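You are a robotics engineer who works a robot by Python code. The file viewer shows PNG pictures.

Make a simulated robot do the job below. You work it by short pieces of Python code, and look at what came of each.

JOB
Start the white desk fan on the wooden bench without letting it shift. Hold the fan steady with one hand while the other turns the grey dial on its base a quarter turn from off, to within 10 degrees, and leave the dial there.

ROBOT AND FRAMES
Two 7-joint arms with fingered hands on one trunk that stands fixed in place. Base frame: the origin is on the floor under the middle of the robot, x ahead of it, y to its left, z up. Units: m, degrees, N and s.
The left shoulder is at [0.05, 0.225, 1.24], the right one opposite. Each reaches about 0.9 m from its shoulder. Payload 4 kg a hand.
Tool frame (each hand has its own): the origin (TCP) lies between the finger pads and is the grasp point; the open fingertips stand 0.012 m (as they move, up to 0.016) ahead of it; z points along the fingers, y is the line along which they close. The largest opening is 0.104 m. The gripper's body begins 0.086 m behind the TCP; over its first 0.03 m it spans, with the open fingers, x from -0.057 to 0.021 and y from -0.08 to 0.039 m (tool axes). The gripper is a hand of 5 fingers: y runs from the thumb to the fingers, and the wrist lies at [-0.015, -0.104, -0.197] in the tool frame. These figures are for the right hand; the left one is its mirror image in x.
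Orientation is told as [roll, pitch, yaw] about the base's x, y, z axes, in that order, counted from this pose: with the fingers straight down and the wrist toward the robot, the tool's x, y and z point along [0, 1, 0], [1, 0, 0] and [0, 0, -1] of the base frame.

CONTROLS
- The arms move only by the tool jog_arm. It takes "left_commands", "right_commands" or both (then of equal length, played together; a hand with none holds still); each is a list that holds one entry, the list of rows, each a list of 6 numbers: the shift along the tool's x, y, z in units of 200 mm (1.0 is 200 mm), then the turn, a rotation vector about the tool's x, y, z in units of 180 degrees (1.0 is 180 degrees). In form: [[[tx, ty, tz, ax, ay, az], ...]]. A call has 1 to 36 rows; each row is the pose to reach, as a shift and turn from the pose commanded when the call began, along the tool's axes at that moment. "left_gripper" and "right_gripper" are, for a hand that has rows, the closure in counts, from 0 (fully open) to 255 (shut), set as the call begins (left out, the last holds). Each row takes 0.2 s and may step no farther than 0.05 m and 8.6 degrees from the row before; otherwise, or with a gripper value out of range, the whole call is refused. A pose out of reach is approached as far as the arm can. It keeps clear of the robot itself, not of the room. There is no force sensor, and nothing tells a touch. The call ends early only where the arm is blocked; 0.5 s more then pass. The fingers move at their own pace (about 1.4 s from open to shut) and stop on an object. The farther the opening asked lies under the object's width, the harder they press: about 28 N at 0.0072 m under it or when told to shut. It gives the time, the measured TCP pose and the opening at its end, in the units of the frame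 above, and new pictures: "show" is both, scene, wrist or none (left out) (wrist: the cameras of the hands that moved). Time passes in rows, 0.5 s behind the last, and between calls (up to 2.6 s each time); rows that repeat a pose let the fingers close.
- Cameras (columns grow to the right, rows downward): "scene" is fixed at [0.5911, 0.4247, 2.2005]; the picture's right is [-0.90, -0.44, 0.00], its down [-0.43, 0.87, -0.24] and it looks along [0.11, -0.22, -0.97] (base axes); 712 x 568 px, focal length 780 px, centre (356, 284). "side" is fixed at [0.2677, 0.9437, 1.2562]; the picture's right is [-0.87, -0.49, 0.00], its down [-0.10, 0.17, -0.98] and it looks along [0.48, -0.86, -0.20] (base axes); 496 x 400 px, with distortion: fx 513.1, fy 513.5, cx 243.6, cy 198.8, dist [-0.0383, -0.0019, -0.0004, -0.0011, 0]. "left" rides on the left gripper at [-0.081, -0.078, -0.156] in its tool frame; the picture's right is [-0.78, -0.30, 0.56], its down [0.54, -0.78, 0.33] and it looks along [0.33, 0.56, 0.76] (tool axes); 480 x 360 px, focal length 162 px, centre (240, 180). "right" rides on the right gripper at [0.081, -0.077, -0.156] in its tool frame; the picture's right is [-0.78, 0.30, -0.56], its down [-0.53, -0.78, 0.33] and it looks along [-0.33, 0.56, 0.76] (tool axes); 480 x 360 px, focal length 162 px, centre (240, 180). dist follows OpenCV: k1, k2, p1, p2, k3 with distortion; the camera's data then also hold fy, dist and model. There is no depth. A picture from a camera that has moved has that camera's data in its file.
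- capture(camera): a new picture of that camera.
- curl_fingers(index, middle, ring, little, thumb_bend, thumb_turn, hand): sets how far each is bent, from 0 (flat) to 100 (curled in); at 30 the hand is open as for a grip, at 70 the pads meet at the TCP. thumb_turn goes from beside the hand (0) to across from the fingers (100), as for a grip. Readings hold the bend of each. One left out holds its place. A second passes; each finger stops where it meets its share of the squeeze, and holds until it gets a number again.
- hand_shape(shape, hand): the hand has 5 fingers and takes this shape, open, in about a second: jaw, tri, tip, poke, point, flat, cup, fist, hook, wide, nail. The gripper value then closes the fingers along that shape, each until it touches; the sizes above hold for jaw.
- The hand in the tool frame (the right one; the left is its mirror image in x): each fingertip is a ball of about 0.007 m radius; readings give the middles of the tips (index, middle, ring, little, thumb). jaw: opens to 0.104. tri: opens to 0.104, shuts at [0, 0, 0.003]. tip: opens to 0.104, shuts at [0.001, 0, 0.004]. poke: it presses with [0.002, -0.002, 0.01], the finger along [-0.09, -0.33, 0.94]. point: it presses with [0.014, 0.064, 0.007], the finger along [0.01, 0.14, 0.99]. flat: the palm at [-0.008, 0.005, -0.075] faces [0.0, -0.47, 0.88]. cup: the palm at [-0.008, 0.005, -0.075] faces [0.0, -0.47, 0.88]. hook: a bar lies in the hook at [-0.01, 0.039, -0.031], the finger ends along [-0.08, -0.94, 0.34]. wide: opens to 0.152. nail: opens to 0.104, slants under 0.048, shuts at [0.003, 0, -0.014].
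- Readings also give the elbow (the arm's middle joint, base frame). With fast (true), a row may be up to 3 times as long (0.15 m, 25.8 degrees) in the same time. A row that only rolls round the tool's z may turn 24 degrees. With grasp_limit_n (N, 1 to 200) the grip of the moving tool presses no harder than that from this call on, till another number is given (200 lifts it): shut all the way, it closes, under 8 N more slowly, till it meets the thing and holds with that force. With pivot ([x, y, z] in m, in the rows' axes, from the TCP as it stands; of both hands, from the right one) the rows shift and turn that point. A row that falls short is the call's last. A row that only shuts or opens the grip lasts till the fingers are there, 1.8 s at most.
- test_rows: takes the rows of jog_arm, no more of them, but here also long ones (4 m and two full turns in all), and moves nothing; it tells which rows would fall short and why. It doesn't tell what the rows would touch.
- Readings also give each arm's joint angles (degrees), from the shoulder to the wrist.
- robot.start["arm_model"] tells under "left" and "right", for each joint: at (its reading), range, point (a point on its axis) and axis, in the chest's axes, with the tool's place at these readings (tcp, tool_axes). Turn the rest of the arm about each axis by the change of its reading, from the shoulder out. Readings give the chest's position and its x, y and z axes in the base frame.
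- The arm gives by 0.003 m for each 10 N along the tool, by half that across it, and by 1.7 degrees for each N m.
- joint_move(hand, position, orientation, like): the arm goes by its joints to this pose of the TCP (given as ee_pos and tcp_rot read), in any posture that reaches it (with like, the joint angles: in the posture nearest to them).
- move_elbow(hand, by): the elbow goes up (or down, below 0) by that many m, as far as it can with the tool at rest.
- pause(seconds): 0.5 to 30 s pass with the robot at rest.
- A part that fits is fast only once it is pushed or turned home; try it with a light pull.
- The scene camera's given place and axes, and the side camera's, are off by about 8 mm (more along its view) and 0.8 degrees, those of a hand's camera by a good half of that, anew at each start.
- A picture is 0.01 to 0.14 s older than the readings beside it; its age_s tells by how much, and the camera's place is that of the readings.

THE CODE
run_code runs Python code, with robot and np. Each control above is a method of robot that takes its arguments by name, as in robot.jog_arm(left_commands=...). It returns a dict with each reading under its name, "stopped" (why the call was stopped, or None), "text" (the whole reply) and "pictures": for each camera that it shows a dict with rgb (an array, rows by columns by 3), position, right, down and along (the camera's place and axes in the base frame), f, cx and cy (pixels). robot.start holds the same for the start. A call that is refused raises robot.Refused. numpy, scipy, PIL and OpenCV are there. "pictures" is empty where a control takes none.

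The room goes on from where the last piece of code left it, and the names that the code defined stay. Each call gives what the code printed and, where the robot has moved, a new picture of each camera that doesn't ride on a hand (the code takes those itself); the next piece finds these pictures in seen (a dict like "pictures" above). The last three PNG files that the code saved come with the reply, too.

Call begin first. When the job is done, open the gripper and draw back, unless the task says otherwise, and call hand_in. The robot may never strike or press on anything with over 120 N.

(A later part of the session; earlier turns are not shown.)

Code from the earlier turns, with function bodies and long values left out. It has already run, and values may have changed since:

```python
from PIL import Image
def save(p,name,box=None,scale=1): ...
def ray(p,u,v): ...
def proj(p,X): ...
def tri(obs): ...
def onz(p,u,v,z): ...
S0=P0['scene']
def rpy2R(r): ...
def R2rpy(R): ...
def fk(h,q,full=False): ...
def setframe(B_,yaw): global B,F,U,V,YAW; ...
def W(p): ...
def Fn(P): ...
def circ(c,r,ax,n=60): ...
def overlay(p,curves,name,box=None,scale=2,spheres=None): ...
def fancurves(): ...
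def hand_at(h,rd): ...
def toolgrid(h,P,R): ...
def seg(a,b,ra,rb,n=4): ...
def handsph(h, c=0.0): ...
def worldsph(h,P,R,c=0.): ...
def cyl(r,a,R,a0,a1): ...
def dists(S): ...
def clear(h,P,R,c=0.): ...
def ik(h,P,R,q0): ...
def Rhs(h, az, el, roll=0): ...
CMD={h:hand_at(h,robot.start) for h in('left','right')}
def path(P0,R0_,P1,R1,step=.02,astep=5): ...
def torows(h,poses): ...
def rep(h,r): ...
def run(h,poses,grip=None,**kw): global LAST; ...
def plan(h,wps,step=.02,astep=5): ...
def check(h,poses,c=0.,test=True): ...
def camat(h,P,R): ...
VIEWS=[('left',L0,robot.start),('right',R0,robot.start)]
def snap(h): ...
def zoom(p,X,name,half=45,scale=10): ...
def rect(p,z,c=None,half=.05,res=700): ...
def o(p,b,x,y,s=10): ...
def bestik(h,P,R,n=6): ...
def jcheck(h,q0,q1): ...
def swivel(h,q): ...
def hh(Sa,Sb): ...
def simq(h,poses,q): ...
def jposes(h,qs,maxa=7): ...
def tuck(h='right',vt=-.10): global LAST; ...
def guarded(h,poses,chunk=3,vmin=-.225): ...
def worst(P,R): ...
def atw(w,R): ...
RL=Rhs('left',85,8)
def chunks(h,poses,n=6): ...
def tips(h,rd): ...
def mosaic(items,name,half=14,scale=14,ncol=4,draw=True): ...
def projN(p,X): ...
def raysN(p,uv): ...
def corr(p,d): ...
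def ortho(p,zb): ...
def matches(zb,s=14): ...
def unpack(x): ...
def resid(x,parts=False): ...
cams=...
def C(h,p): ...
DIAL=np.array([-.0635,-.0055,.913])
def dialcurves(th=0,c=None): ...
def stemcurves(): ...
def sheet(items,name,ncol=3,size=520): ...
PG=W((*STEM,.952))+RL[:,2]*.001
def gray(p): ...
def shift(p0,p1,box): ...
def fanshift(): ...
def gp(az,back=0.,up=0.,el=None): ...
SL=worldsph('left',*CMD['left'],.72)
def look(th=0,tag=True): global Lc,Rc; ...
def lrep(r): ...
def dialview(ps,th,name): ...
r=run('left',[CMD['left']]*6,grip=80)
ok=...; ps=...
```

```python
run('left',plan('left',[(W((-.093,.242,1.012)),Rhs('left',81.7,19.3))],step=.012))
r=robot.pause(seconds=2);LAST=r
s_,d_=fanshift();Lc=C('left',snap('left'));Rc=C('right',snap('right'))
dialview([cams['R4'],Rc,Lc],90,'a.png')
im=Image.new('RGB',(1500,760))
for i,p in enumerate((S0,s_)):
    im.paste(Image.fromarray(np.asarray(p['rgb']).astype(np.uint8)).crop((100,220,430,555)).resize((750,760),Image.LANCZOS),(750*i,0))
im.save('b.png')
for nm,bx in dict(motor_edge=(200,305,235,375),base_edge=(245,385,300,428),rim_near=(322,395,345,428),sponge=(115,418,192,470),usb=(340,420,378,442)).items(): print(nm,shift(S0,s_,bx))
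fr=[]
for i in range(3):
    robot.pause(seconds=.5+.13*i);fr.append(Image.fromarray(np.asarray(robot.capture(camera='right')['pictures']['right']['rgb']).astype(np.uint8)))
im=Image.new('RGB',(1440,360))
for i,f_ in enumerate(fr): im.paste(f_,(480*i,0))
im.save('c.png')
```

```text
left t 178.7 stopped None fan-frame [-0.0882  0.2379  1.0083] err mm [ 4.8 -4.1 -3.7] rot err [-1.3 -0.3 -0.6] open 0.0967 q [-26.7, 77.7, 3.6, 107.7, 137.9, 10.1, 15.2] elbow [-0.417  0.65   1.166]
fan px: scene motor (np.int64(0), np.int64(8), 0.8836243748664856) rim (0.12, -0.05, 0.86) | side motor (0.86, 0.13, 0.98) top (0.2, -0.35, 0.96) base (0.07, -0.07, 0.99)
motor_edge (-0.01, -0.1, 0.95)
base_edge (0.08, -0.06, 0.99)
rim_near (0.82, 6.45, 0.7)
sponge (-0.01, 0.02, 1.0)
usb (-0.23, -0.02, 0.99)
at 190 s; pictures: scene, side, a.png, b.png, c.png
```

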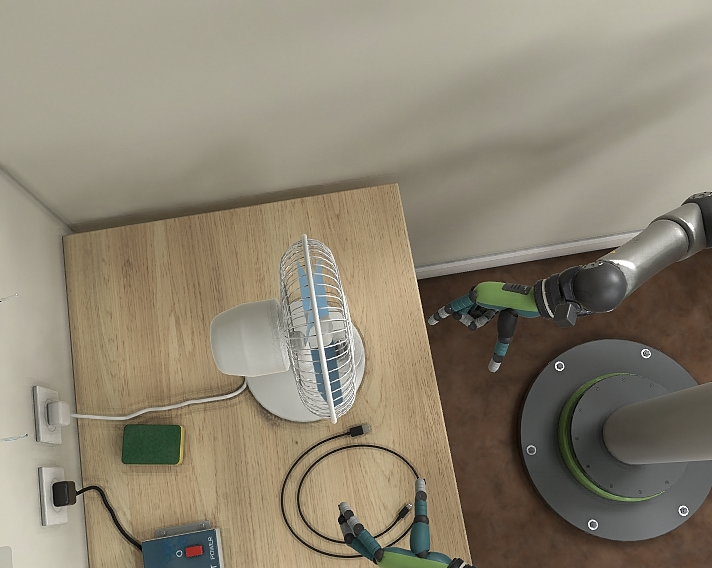

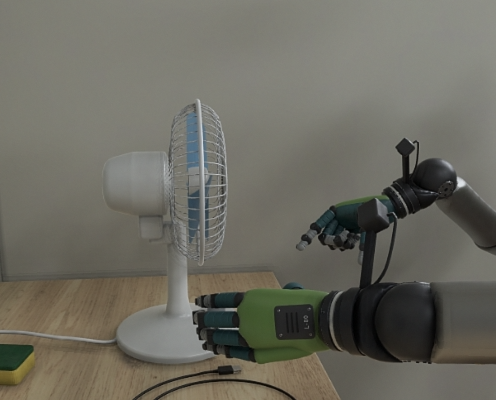

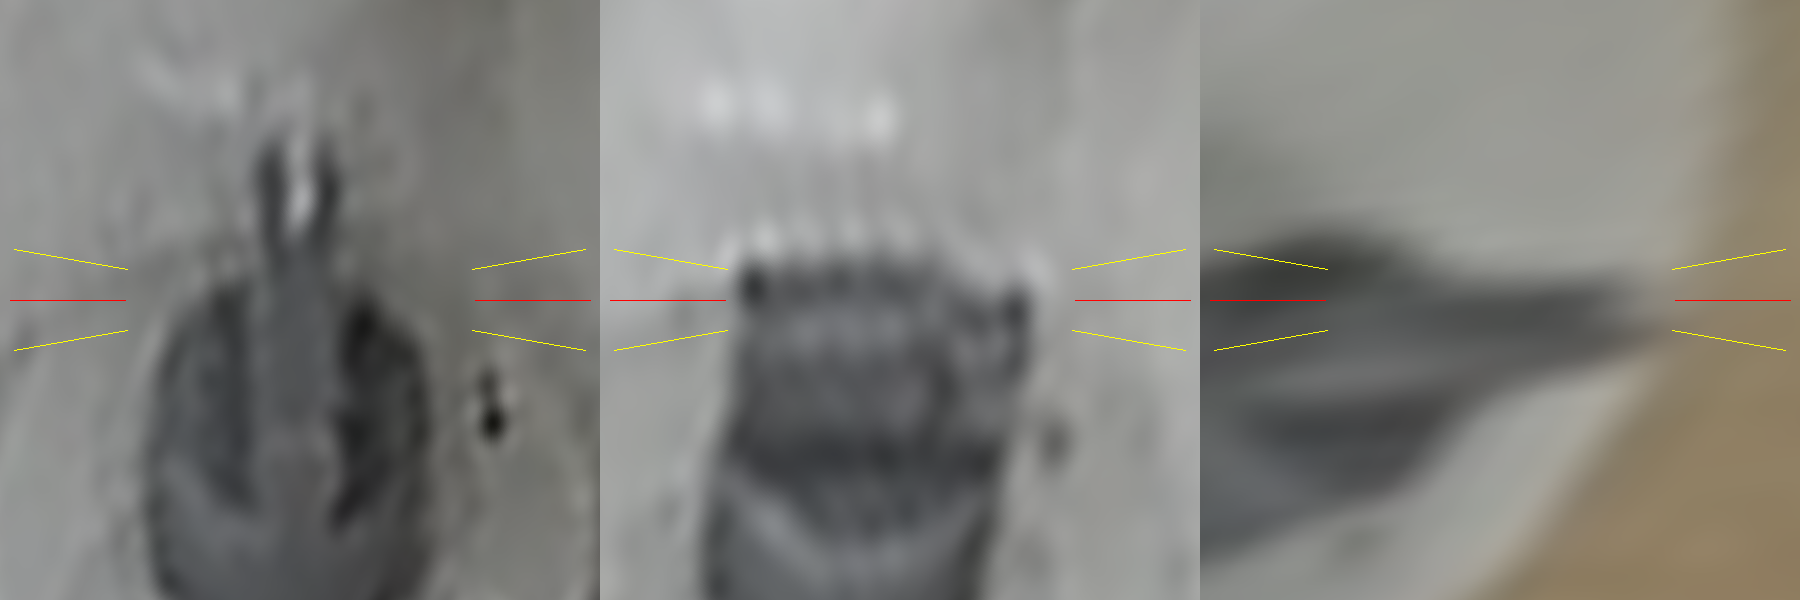

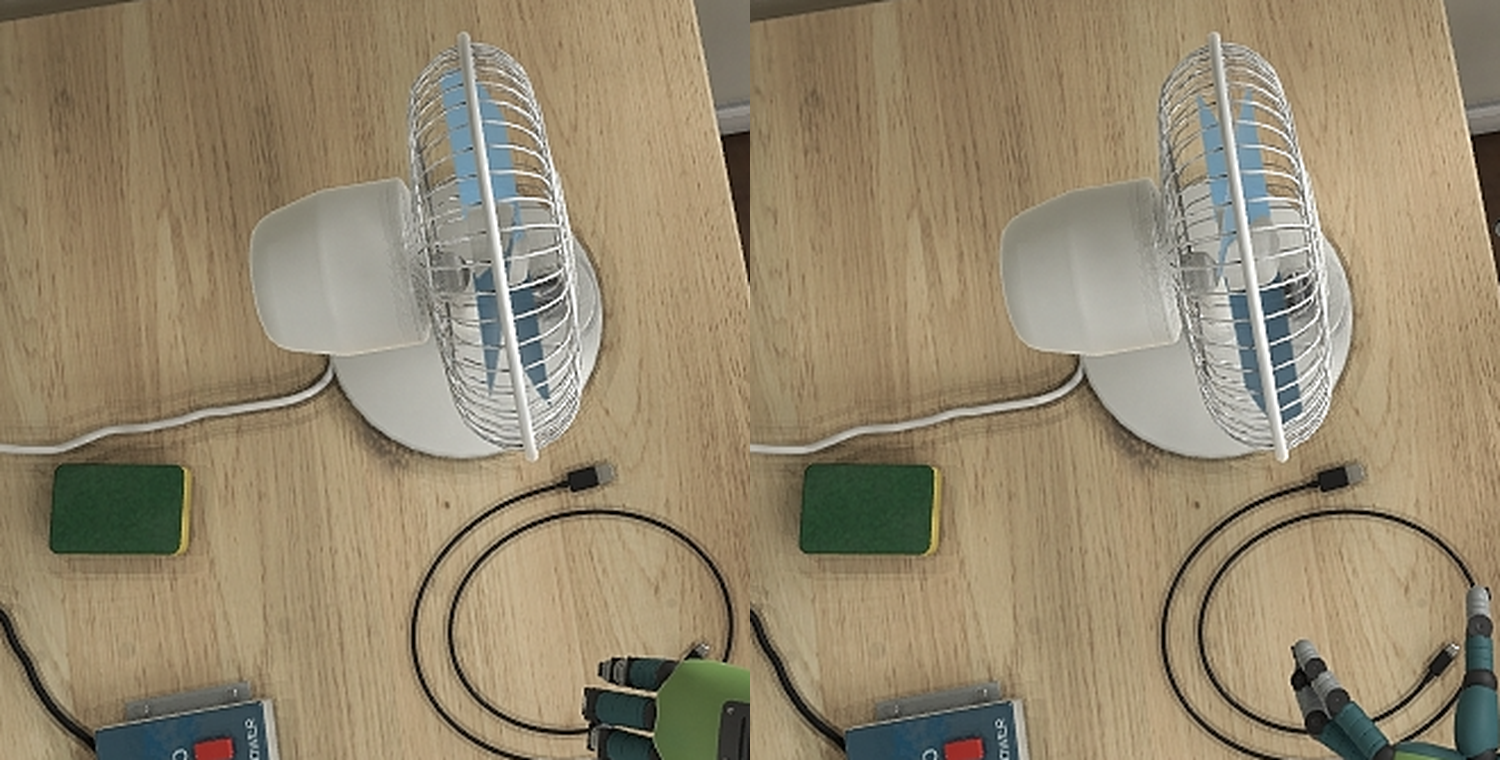

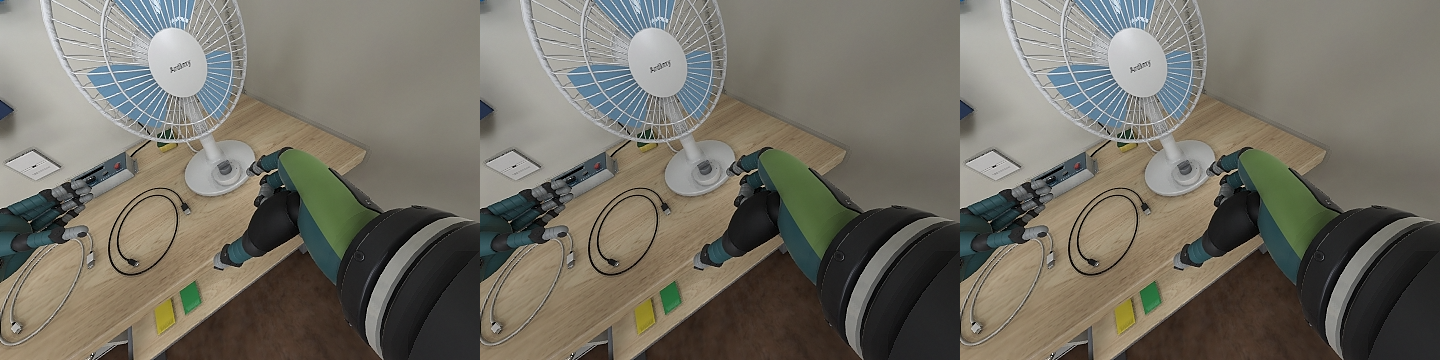

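```python
def bladeang(p):
    a=np.radians(np.arange(0,360,1.));rgb=np.asarray(p['rgb']).astype(np.float32);zs=0;n=0;prof=np.zeros(360);cnt=np.zeros(360)
    for rr in np.arange(.06,.1,.005):
        X=W(np.c_[np.full(360,-.034),-.0055-rr*np.sin(a),1.115+rr*np.cos(a)]);uv,z=projN(p,X);ok=(z>.02)&(uv[:,0]>1)&(uv[:,0]<rgb.shape[1]-2)&(uv[:,1]>1)&(uv[:,1]<rgb.shape[0]-2)
        px=rgb[uv[ok,1].astype(int),uv[ok,0].astype(int)];prof[ok]+=(px[:,2]>px[:,0]*1.2);cnt[ok]+=1
    f=prof.reshape(3,120).sum(0)/np.maximum(1,cnt.reshape(3,120).sum(0));c=(f*np.exp(3j*a[:120])).sum()
    return round(float(np.degrees(np.angle(c))/3%120),1),round(float(abs(c)),1)
for h,p,rd in VIEWS:
    if h=='right': print(rd['time_s'],p.get('age_s'),bladeang(C(h,p)))
for i in range(8):
    r=robot.pause(seconds=.5+.037*i);c=robot.capture(camera='right');p=c['pictures']['right'];print(r['time_s'],c['taken'],p.get('age_s'),bladeang(C('right',p)))
```

```text
0.0 0.04 (95.1, 22.5)
11.0 0.03 (91.9, 13.4)
11.9 0.03 (92.3, 13.3)
60.2 0.021 (90.2, 28.5)
67.7 0.024 (90.2, 29.4)
68.2 0.034 (89.9, 29.1)
73.1 0.019 (89.7, 29.4)
79.3 0.045 (89.9, 28.9)
82.3 0.039 (90.2, 29.2)
85.2 0.04 (89.9, 29.1)
89.8 0.032 (88.3, 29.2)
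92.1 0.033 (85.7, 29.0)
94.3 0.034 (83.4, 26.9)
99.7 0.019 (88.4, 29.1)
107.6 0.035 (68.4, 28.8)
117.8 0.019 (52.0, 28.5)
131.1 0.047 (38.4, 30.1)
137.9 0.02 (90.4, 27.1)
147.3 0.019 (15.3, 29.8)
181.0 0.039 (14.6, 30.7)
192.5  0.023 (14.6, 30.7)
194.0  0.046 (14.5, 30.8)
195.6  0.04 (14.5, 30.6)
197.1  0.034 (14.6, 30.5)
198.7  0.038 (14.5, 30.7)
200.3  0.032 (14.5, 31.0)
202.0  0.036 (14.6, 30.8)
203.8  0.03 (14.6, 30.8)
at 205 s; pictures: scene, side
```

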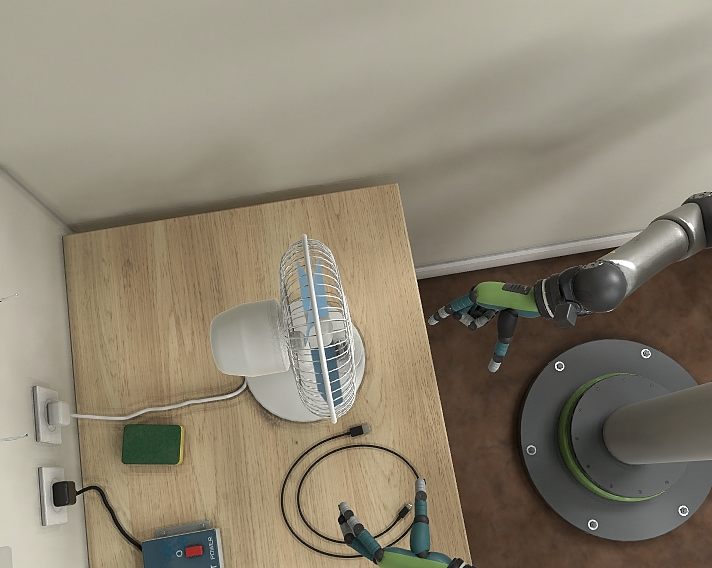

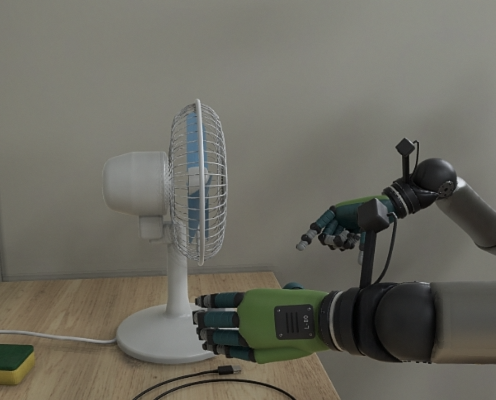

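```python
CMD['left']=hand_at('left',LAST)
r=robot.pause(seconds=20);LAST=r;p=robot.capture(camera='right')['pictures']['right'];print(r['time_s'],bladeang(C('right',p)),r['left_joint angles'],r['left_opening'],r['right_opening'])
P,R=CMD['right']
for i,n in enumerate((1,2,3,1)):
    r=run('right',[(P+[0,0,.004*((i+1)%2)],R)]*n,show='both');p=r['pictures']['right'];print(r['time_s'],p['age_s'],bladeang(C('right',p)))
ims=[(rd['time_s'],p) for h,p,rd in VIEWS if h=='left' and rd['time_s']>95]+[(rd['time_s'],p) for h,p,rd in VIEWS if h=='right' and rd['time_s']>95]
n=len(ims)//2;print([t for t,p in ims])
im=Image.new('RGB',(320*n,480))
for i,(t,p) in enumerate(ims): im.paste(Image.fromarray(np.asarray(p['rgb']).astype(np.uint8)).resize((320,240)),(320*(i%n),240*(i//n)))
im.save('a.png')
```

```text
226.7 (14.6, 30.9) [-27.0, 77.9, 3.8, 107.8, 138.1, 10.3, 15.1] 0.0967 0.0907
right t 228.4 stopped None fan-frame [-0.2498  0.0315  1.0044] err mm [0.2 1.5 0.4] rot err [-0.  -0.1  0. ] open 0.0907 q [33.1, 1.6, -49.0, 104.9, 5.0, -69.2, 88.3] elbow [-0.704 -0.114  0.954]
228.4 0.049 (14.3, 30.5)
right t 229.6 stopped None fan-frame [-0.2498  0.0309  1.0005] err mm [0.2 0.9 0.5] rot err [ 0.  -0.  -0.1] open 0.0907 q [32.8, 1.7, -49.1, 104.7, 4.8, -68.8, 88.3] elbow [-0.704 -0.112  0.954]
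229.6 0.032 (14.1, 30.3)
right t 231.1 stopped None fan-frame [-0.252   0.0316  1.0047] err mm [-2.   1.6  0.7] rot err [ 0.  -0.  -0.1] open 0.0907 q [34.6, 2.8, -50.6, 105.0, 5.6, -69.2, 90.4] elbow [-0.704 -0.124  0.958]
231.1 0.033 (14.2, 30.7)
right t 232.4 stopped None fan-frame [-0.2512  0.031   1.0009] err mm [-1.2  1.   0.9] rot err [ 0.  -0.  -0.1] open 0.0907 q [34.2, 2.9, -50.7, 104.7, 5.4, -68.6, 90.4] elbow [-0.702 -0.12   0.956]
232.4 0.033 (14.5, 30.7)
[99.7, 107.6, 117.8, 131.1, 137.9, 147.3, 181.0, 99.7, 107.6, 117.8, 131.1, 137.9, 147.3, 181.0]
at 233 s; pictures: scene, side
```

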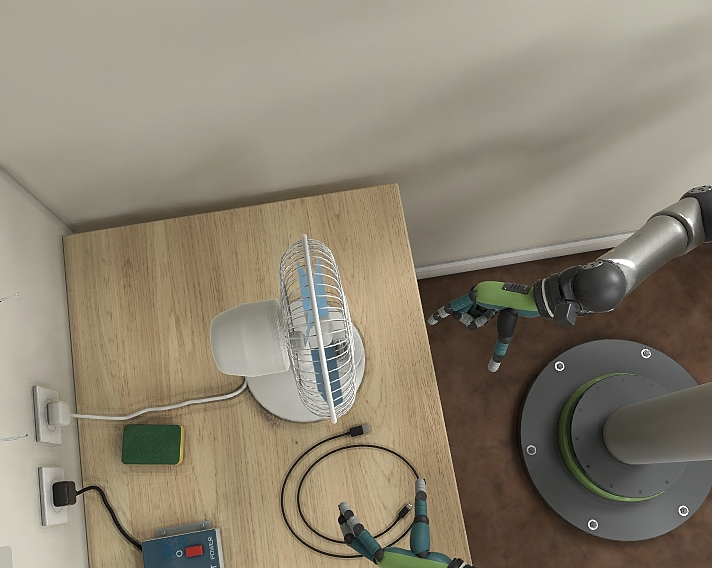

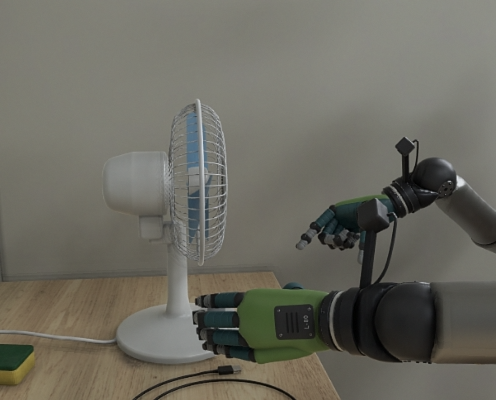

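View /workdir/runs/start0/a.png

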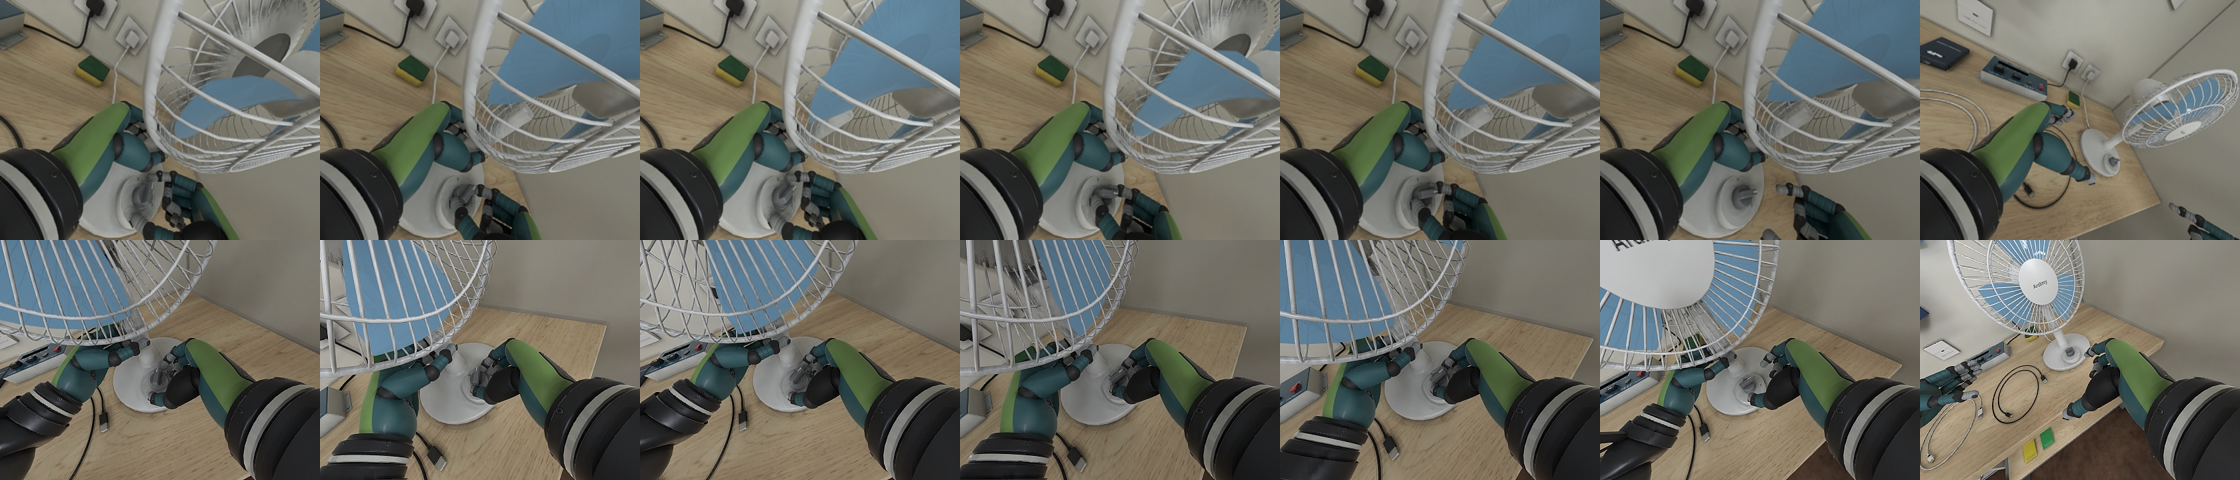

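```python
r=robot.hand_shape(shape='jaw',hand='left');LAST=r;print(r['time_s'],r['left_opening'],r['right_opening'])
s=robot.capture(camera='scene')['pictures']['scene']
im=Image.new('RGB',(1400,640))
for i,p in enumerate((S0,s)):
    im.paste(Image.fromarray(np.asarray(p['rgb']).astype(np.uint8)).crop((20,370,195,530)).resize((700,640),Image.LANCZOS),(700*i,0))
im.save('d.png')
r=robot.pause(seconds=.5);print(r['time_s'])
```

```text
236.1 0.0967 0.0907
237.9
at 238 s; pictures: scene, side, d.png
```

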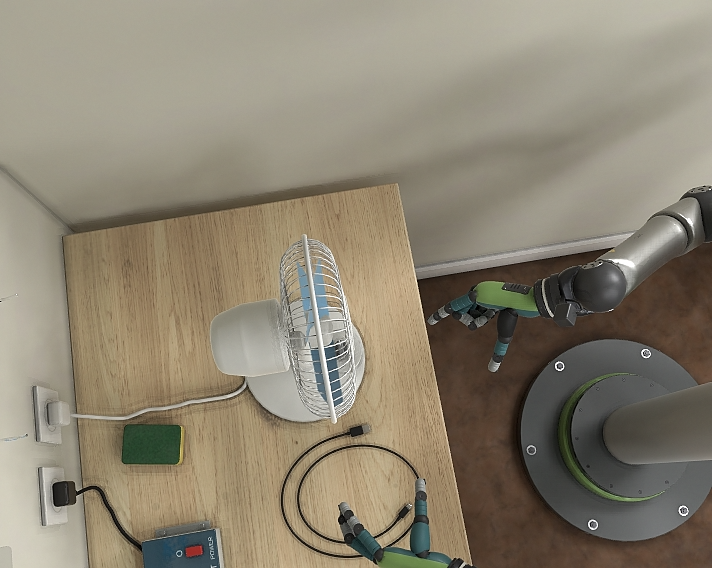

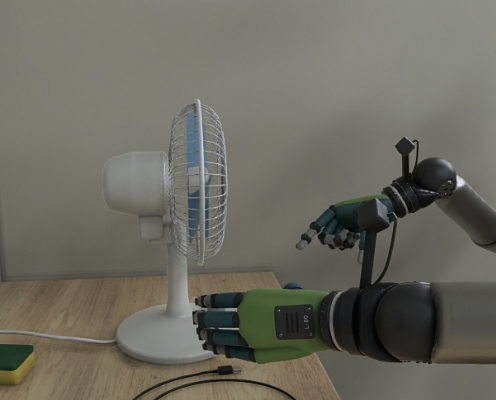

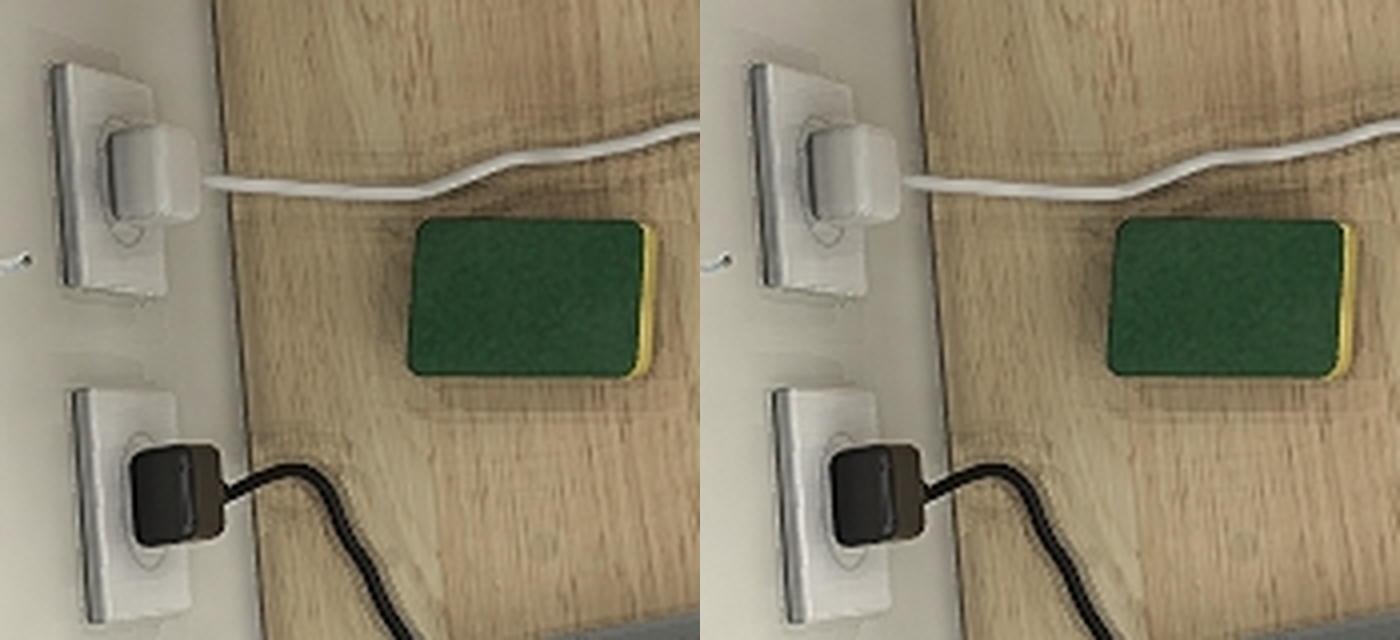

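```python
print(LAST['left_bend'],LAST['left_fingertips']);print(LAST['right_bend'],LAST['right_fingertips'])
CMD['left']=hand_at('left',r)
ps=plan('left',[(W((-.04,.20,.97)),RL),(PG-RL[:,2]*.11,RL)],step=.015);check('left',ps,0,test=False)
ok=chunks('left',ps,4)
r=run('left',[CMD['left']]*2,grip=70);print(r['left_fingertips'])
```

```text
[31.0, 30.0, 30.0, 30.0, 33.0, 98.0] [[-0.0063, 0.057, 0.0032], [0.0109, 0.0594, 0.0036], [0.0287, 0.0598, -0.0005], [0.0431, 0.0573, -0.0193], [0.0007, -0.0587, 0.0025]]
[31.0, 93.0, 95.0, 96.0, 35.0, 97.0] [[0.0004, 0.0591, 0.0019], [-0.0089, -0.0032, -0.0473], [-0.0259, -0.0071, -0.0552], [-0.0357, -0.0086, -0.0618], [-0.0004, -0.0596, 0.0006]]
12 rows; min clear {'cage': 0.043, 'motor': 0.07, 'stem': 0.089, 'base': 0.058, 'pod': 0.096, 'dial': 0.093, 'bench': 0.067, 'wall': 0.407}
ik err 0.0 q [ 22.  48. -28.  79. 129.  -3.   8.] elbow [-0.37   0.511  1.025] min elbow v 0.511
left t 241.6 stopped None fan-frame [-0.0487  0.2092  0.9772] err mm [ 1.   1.5 -0.4] rot err [ 0.1 -0.  -0.1] open 0.0967 q [-2.9, 56.4, -5.5, 92.3, 129.3, -6.6, 9.8] elbow [-0.427  0.596  1.045]
left t 243.2 stopped None fan-frame [-0.0229  0.1583  0.9689] err mm [3.1 0.3 0.1] rot err [-0.1  0.1 -0.2] open 0.0967 q [9.9, 50.6, -14.5, 84.9, 125.8, -7.0, 10.3] elbow [-0.407  0.551  1.02 ]
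left t 244.8 stopped None fan-frame [-0.0065  0.102   0.9666] err mm [ 0.9 -0.1 -0.6] rot err [-0.1  0.1 -0.2] open 0.0967 q [22.3, 47.8, -27.0, 78.8, 123.3, -3.2, 13.5] elbow [-0.37   0.507  1.022]
left t 246.4 stopped None fan-frame [-0.0066  0.1023  0.9663] err mm [ 0.8  0.3 -0.9] rot err [-0.   0.1 -0.2] open 0.0734 q [22.2, 47.9, -27.1, 78.9, 123.4, -3.1, 13.5] elbow [-0.374  0.506  1.023]
[[-0.0064, 0.0439, 0.004], [0.0103, 0.0454, 0.0039], [0.0281, 0.0448, -0.0001], [0.0432, 0.0471, -0.014], [0.0001, -0.0445, 0.0035]]
at 247 s; pictures: scene, side
```

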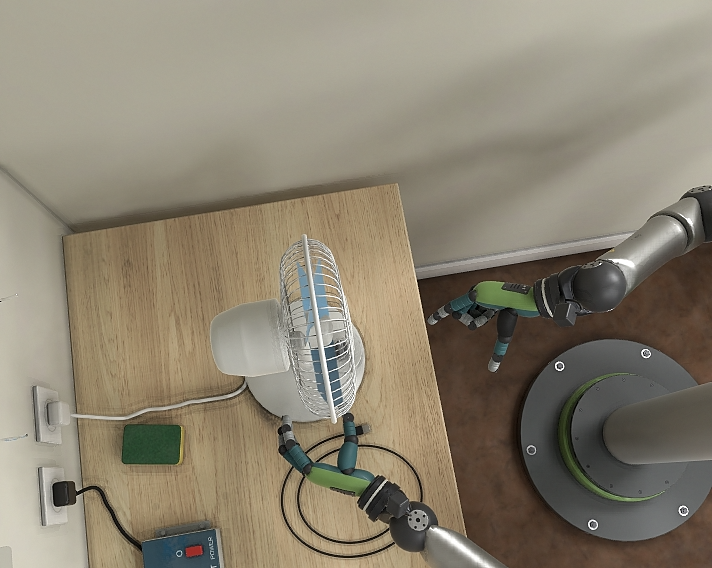

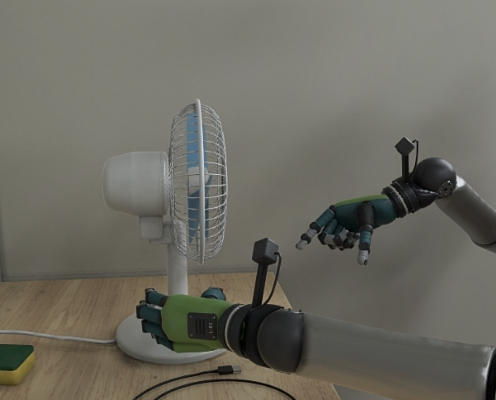

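```python
ps=plan('left',[(PG,RL)],step=.01);check('left',ps,.3,test=False)
ok=chunks('left',ps,6)
P,R=hand_at('left',robot.pause(seconds=.5));print(Fn(P))
if ok and np.linalg.norm(Fn(P)-[.002,-.005,.952])<.002:
    r=run('left',[CMD['left']]*10,grip=255,grasp_limit_n=4);print(r['left_fingertips'])
    for f in (12,22): r=run('left',[CMD['left']]*4,grip=255,grasp_limit_n=f)
    print(r['left_fingertips']);fanshift()
    r=run('right',[CMD['right']]*2,grip=125);print(r['right_fingertips'])
    ps=plan('right',[(W((-.16,0,.96)),Rhs('right',-42,40)),gp(-42,.035,.005)],step=.015);check('right',ps,.55,test=False)
    guarded('right',ps,chunk=3,vmin=-.2);LAST=robot.pause(seconds=.5)
    look(89);print(bladeang(Rc));dialview([Lc,Rc],90,'b.png')
```

```text
11 rows; min clear {'cage': 0.011, 'motor': 0.026, 'stem': 0.014, 'base': 0.023, 'pod': 0.06, 'dial': 0.031, 'bench': 0.052, 'wall': 0.299}
ik err 0.0 q [ 37.  37. -40.  67. 122.   2.  12.] elbow [-0.341  0.42   1.018] min elbow v 0.42
left t 250.3 stopped None fan-frame [-3.000e-04  4.260e-02  9.586e-01] err mm [ 1.9 -0.2 -0.2] rot err [-0.1  0.1 -0.2] open 0.0736 q [31.3, 43.1, -36.9, 73.2, 122.2, 1.0, 14.8] elbow [-0.349  0.462  1.024]
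left t 252.1 stopped None fan-frame [ 0.0024 -0.0071  0.952 ] err mm [ 0.3 -0.6  0.1] rot err [-0.   0.1 -0.2] open 0.0736 q [36.8, 37.1, -40.9, 66.8, 120.9, 2.3, 14.3] elbow [-0.341  0.424  1.019]
[ 0.00251328 -0.00711431  0.9522    ]
at 253 s; pictures: scene, side
```

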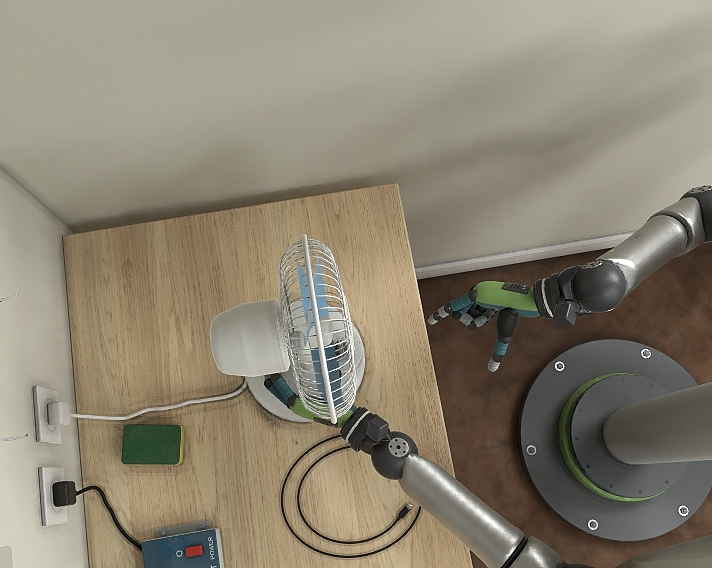

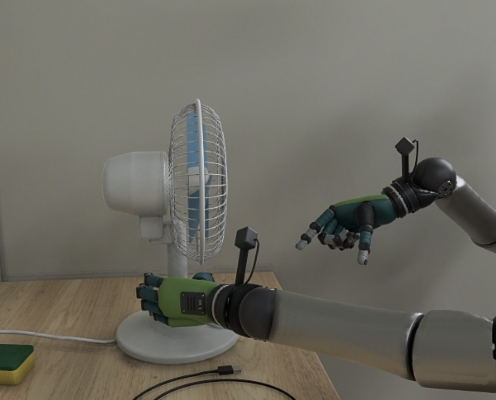

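```python
PG2=PG+V*.002
run('left',[(PG2,RL)]*3)
r=run('left',[CMD['left']]*10,grip=255,grasp_limit_n=4);print(r['left_fingertips'])
for f in (12,22): r=run('left',[CMD['left']]*4,grip=255,grasp_limit_n=f)
print(r['left_fingertips']);fanshift()
r=run('right',[CMD['right']]*2,grip=125);print(r['right_fingertips'])
ps=plan('right',[(W((-.16,0,.96)),Rhs('right',-42,40)),gp(-42,.035,.005)],step=.015);check('right',ps,.55,test=False)
guarded('right',ps,chunk=3,vmin=-.2);LAST=robot.pause(seconds=.5)
look(89);print(bladeang(Rc));dialview([Lc,Rc],90,'b.png')
```

```text
left t 256.0 stopped None fan-frame [ 0.003  -0.0045  0.9517] err mm [ 0.9 -0.  -0.2] rot err [-0.   0.1 -0.2] open 0.0736 q [36.6, 37.3, -40.7, 67.0, 120.9, 2.1, 14.4] elbow [-0.341  0.425  1.018]
left t 260.1 stopped None fan-frame [ 0.0032 -0.0046  0.9518] err mm [ 1.2 -0.1 -0.1] rot err [-0.   0.  -0.2] open 0.0274 q [36.6, 37.2, -40.5, 66.9, 120.7, 2.0, 14.3] elbow [-0.341  0.422  1.019]
[[-0.0068, 0.0202, 0.0041], [0.0117, 0.0212, 0.004], [0.0273, 0.0201, -0.0006], [0.042, 0.0165, -0.0112], [-0.0006, -0.0235, 0.0029]]
left t 261.4 stopped None fan-frame [ 0.0032 -0.0049  0.9516] err mm [ 1.1 -0.4 -0.3] rot err [-0.   0.  -0.2] open 0.0275 q [36.6, 37.2, -40.5, 66.9, 120.7, 2.0, 14.3] elbow [-0.341  0.422  1.019]
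left t 262.6 stopped None fan-frame [ 0.0028 -0.005   0.9517] err mm [ 0.7 -0.5 -0.2] rot err [ 0.1 -0.1 -0.1] open 0.0239 q [36.5, 37.2, -40.4, 66.9, 120.6, 2.0, 14.2] elbow [-0.341  0.422  1.019]
[[-0.0055, 0.0191, 0.0042], [0.0111, 0.0204, 0.0036], [0.028, 0.0199, 0.0008], [0.042, 0.0152, -0.0123], [0.0, -0.0218, 0.0039]]
fan px: scene motor (np.int64(1), np.int64(8), 0.8938162922859192) rim (0.1, -0.05, 0.86) | side motor (0.68, 0.08, 0.98) top (0.2, -0.34, 0.96) base (-0.73, 0.06, 0.98)
right t 265.6 stopped None fan-frame [-0.251   0.0307  1.0009] err mm [-1.   0.7  0.9] rot err [ 0.  -0.  -0.1] open 0.0518 q [34.2, 2.9, -50.7, 104.7, 5.4, -68.5, 90.3] elbow [-0.7   -0.121  0.955]
[[-0.0005, 0.0331, 0.0033], [-0.0089, -0.0032, -0.0473], [-0.0259, -0.0071, -0.0552], [-0.0362, -0.0083, -0.0613], [0.0008, -0.0349, 0.0032]]
13 rows; min clear {'cage': 0.039, 'motor': 0.093, 'stem': 0.046, 'base': 0.029, 'pod': 0.02, 'dial': 0.019, 'bench': 0.043, 'wall': 0.198}
ik err 0.0 q [ 51. -11. -49.  51.  15. -38.  81.] elbow [-0.601 -0.093  1.035] min elbow v -0.122
right t 266.7 stopped None fan-frame [-0.2111  0.0162  0.9835] err mm [ 0.3 -0.9  0.6] rot err [0. 0. 0.] open 0.0518 q [36.7, 0.6, -49.6, 94.7, 7.0, -62.0, 88.4] elbow [-0.684 -0.117  0.966]
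right t 267.8 stopped None fan-frame [-0.1743  0.0039  0.9661] err mm [-1.5 -0.4  0.4] rot err [0. 0. 0.] open 0.0518 q [40.1, -1.6, -49.6, 84.1, 8.6, -55.4, 87.3] elbow [-0.665 -0.118  0.981]
right t 268.7 stopped None fan-frame [-0.1365 -0.0075  0.9501] err mm [-1.4  0.7  1.2] rot err [ 0.2 -0.2 -0.1] open 0.0518 q [48.6, -1.1, -57.9, 72.3, 13.0, -47.2, 94.3] elbow [-0.639 -0.134  1.019]
right t 269.8 stopped None fan-frame [-0.0973 -0.0191  0.9325] err mm [0.4 1.4 0.3] rot err [ 0.1  0.  -0. ] open 0.0518 q [58.4, -3.6, -69.3, 57.1, 20.2, -37.4, 100.6] elbow [-0.602 -0.143  1.065]
 tuck -0.038 [-0.609 -0.108  1.035] [50.9, -7.7, -53.7, 57.2, 15.1, -40.3, 86.6] None
right t 271.3 stopped None fan-frame [-0.0846 -0.0231  0.9273] err mm [0.6 1.6 0.6] rot err [ 0.2 -0.1 -0. ] open 0.0518 q [53.6, -8.9, -55.9, 51.2, 17.2, -36.6, 87.3] elbow [-0.596 -0.109  1.044]
tips [[-0.061  -0.0463  0.9246]
 [-0.1058  0.0049  0.9259]]
(13.9, 29.9)
at 272 s; pictures: scene, side, a.png, b.png
```

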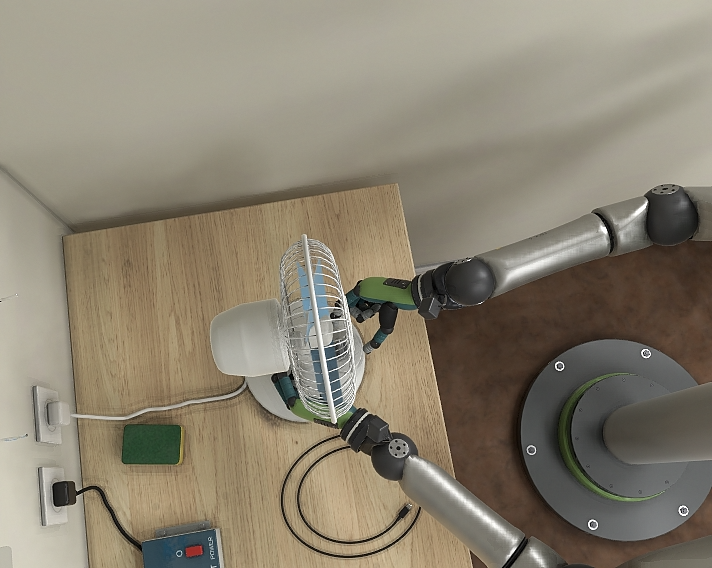

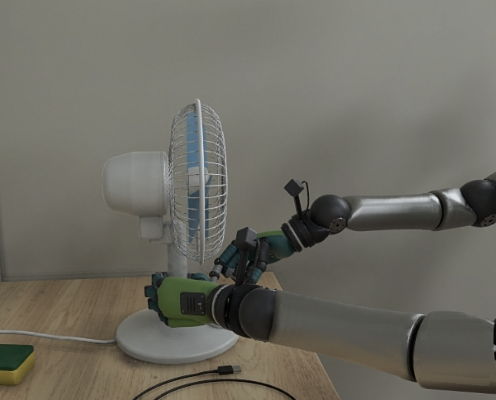

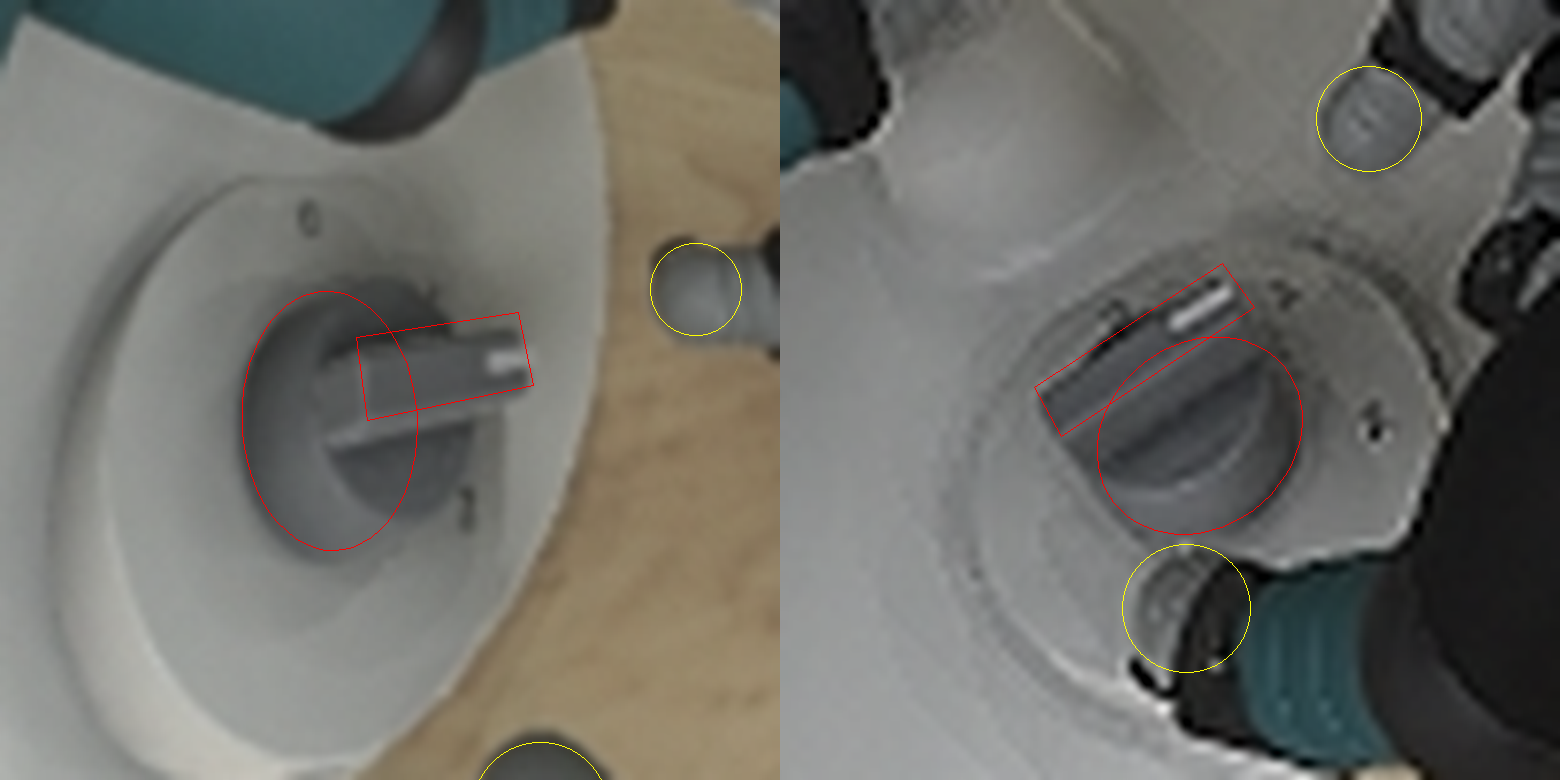

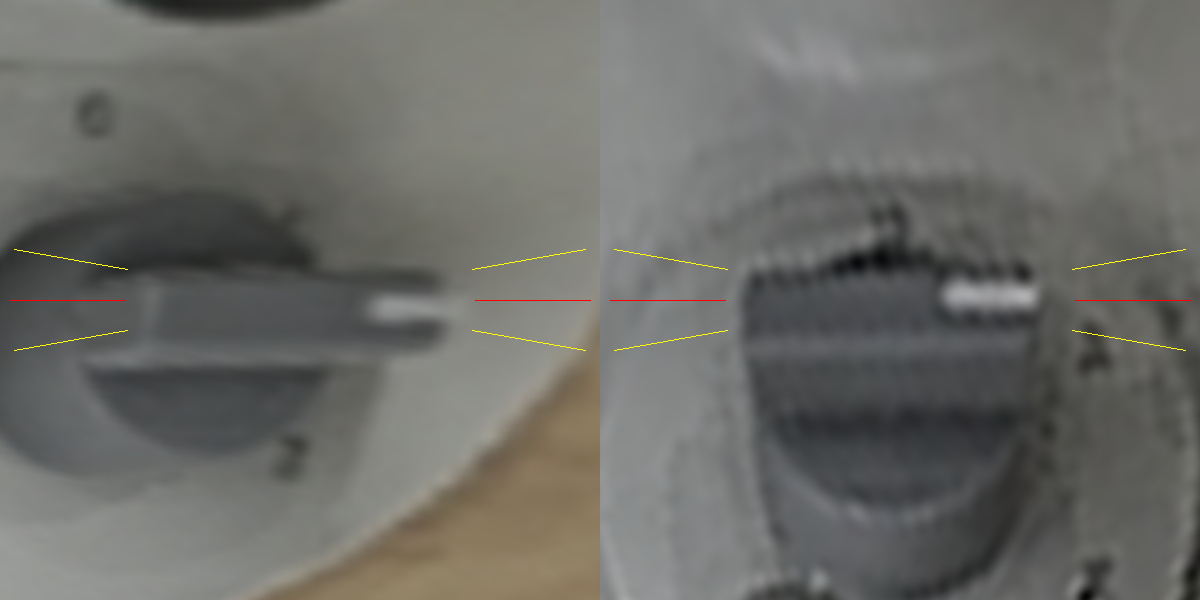

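```python
KC=W((DIAL[0]-.0004,DIAL[1]-.0003,.8960))
run('right',plan('right',[gp(-42,.012,.003),gp(-42)],step=.005)+[gp(-42)]*2,grip=130)
def watch(n=4):
    global LAST
    out=[]
    for i in range(n):
        LAST=robot.pause(seconds=.5+.1*i);out.append((LAST['time_s'],bladeang(C('right',robot.capture(camera='right')['pictures']['right']))[0]))
    print('blades',out)
r=run('right',[gp(-42)]*5,grip=255,grasp_limit_n=4)
r=run('right',[gp(-42)]*3,grip=255,grasp_limit_n=12);print(r['right_fingertips']);watch(2)
r=run('right',[gp(a) for a in(-41,-40,-39,-38)]);lrep(r);watch(5)
look(92);dialview([Lc,Rc],90,'b.png');fanshift();
```

```text
right t 273.8 stopped None fan-frame [-0.0663 -0.0068  0.8991] err mm [-0.4  0.8  0.8] rot err [ 0.3 -0.  -0.2] open 0.0517 q [60.3, -12.6, -72.3, 38.2, 22.2, -27.2, 99.8] elbow [-0.578 -0.096  1.077]
right t 276.0 stopped None fan-frame [-0.0659 -0.0075  0.8984] err mm [-0.   0.1  0.1] rot err [ 0.3 -0.  -0.2] open 0.0238 q [60.3, -12.8, -72.3, 37.9, 22.3, -27.1, 99.6] elbow [-0.575 -0.097  1.079]
right t 276.9 stopped None fan-frame [-0.0659 -0.0074  0.8984] err mm [0.  0.2 0.1] rot err [ 0.2 -0.1 -0.2] open 0.0225 q [60.3, -12.8, -72.3, 37.9, 22.3, -27.0, 99.6] elbow [-0.575 -0.092  1.079]
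[[-0.0002, 0.0181, 0.004], [-0.0091, -0.0033, -0.0585], [-0.0247, -0.0049, -0.0651], [-0.0375, -0.0057, -0.0705], [0.0004, -0.0204, 0.0034]]
blades [(277.4, 16.1), (278.0, 15.5)]
right t 279.2 stopped None fan-frame [-0.066  -0.0074  0.8984] err mm [-0.   0.   0.1] rot err [-0.1 -0.1 -0.1] open 0.0228 q [62.3, -12.7, -79.1, 39.3, 17.5, -30.2, 113.3] elbow [-0.572 -0.097  1.087]
  left [ 0.003  -0.0051  0.9517] [ 0.1 -0.1 -0.1] 0.0233
blades [(279.7, 15.5), (280.3, 15.5), (281.0, 15.6), (281.8, 15.6), (282.7, 15.6)]
tips [[-0.0526 -0.0199  0.8956]
 [-0.0764  0.0106  0.8965]]
fan px: scene motor (-0.14, 0.08, 0.9) rim (0.05, 0.01, 0.83) | side motor (0.69, 0.08, 0.98) top (0.19, -0.31, 0.96) base (-0.53, -0.04, 0.98)
at 283 s; pictures: scene, side, a.png, b.png
```

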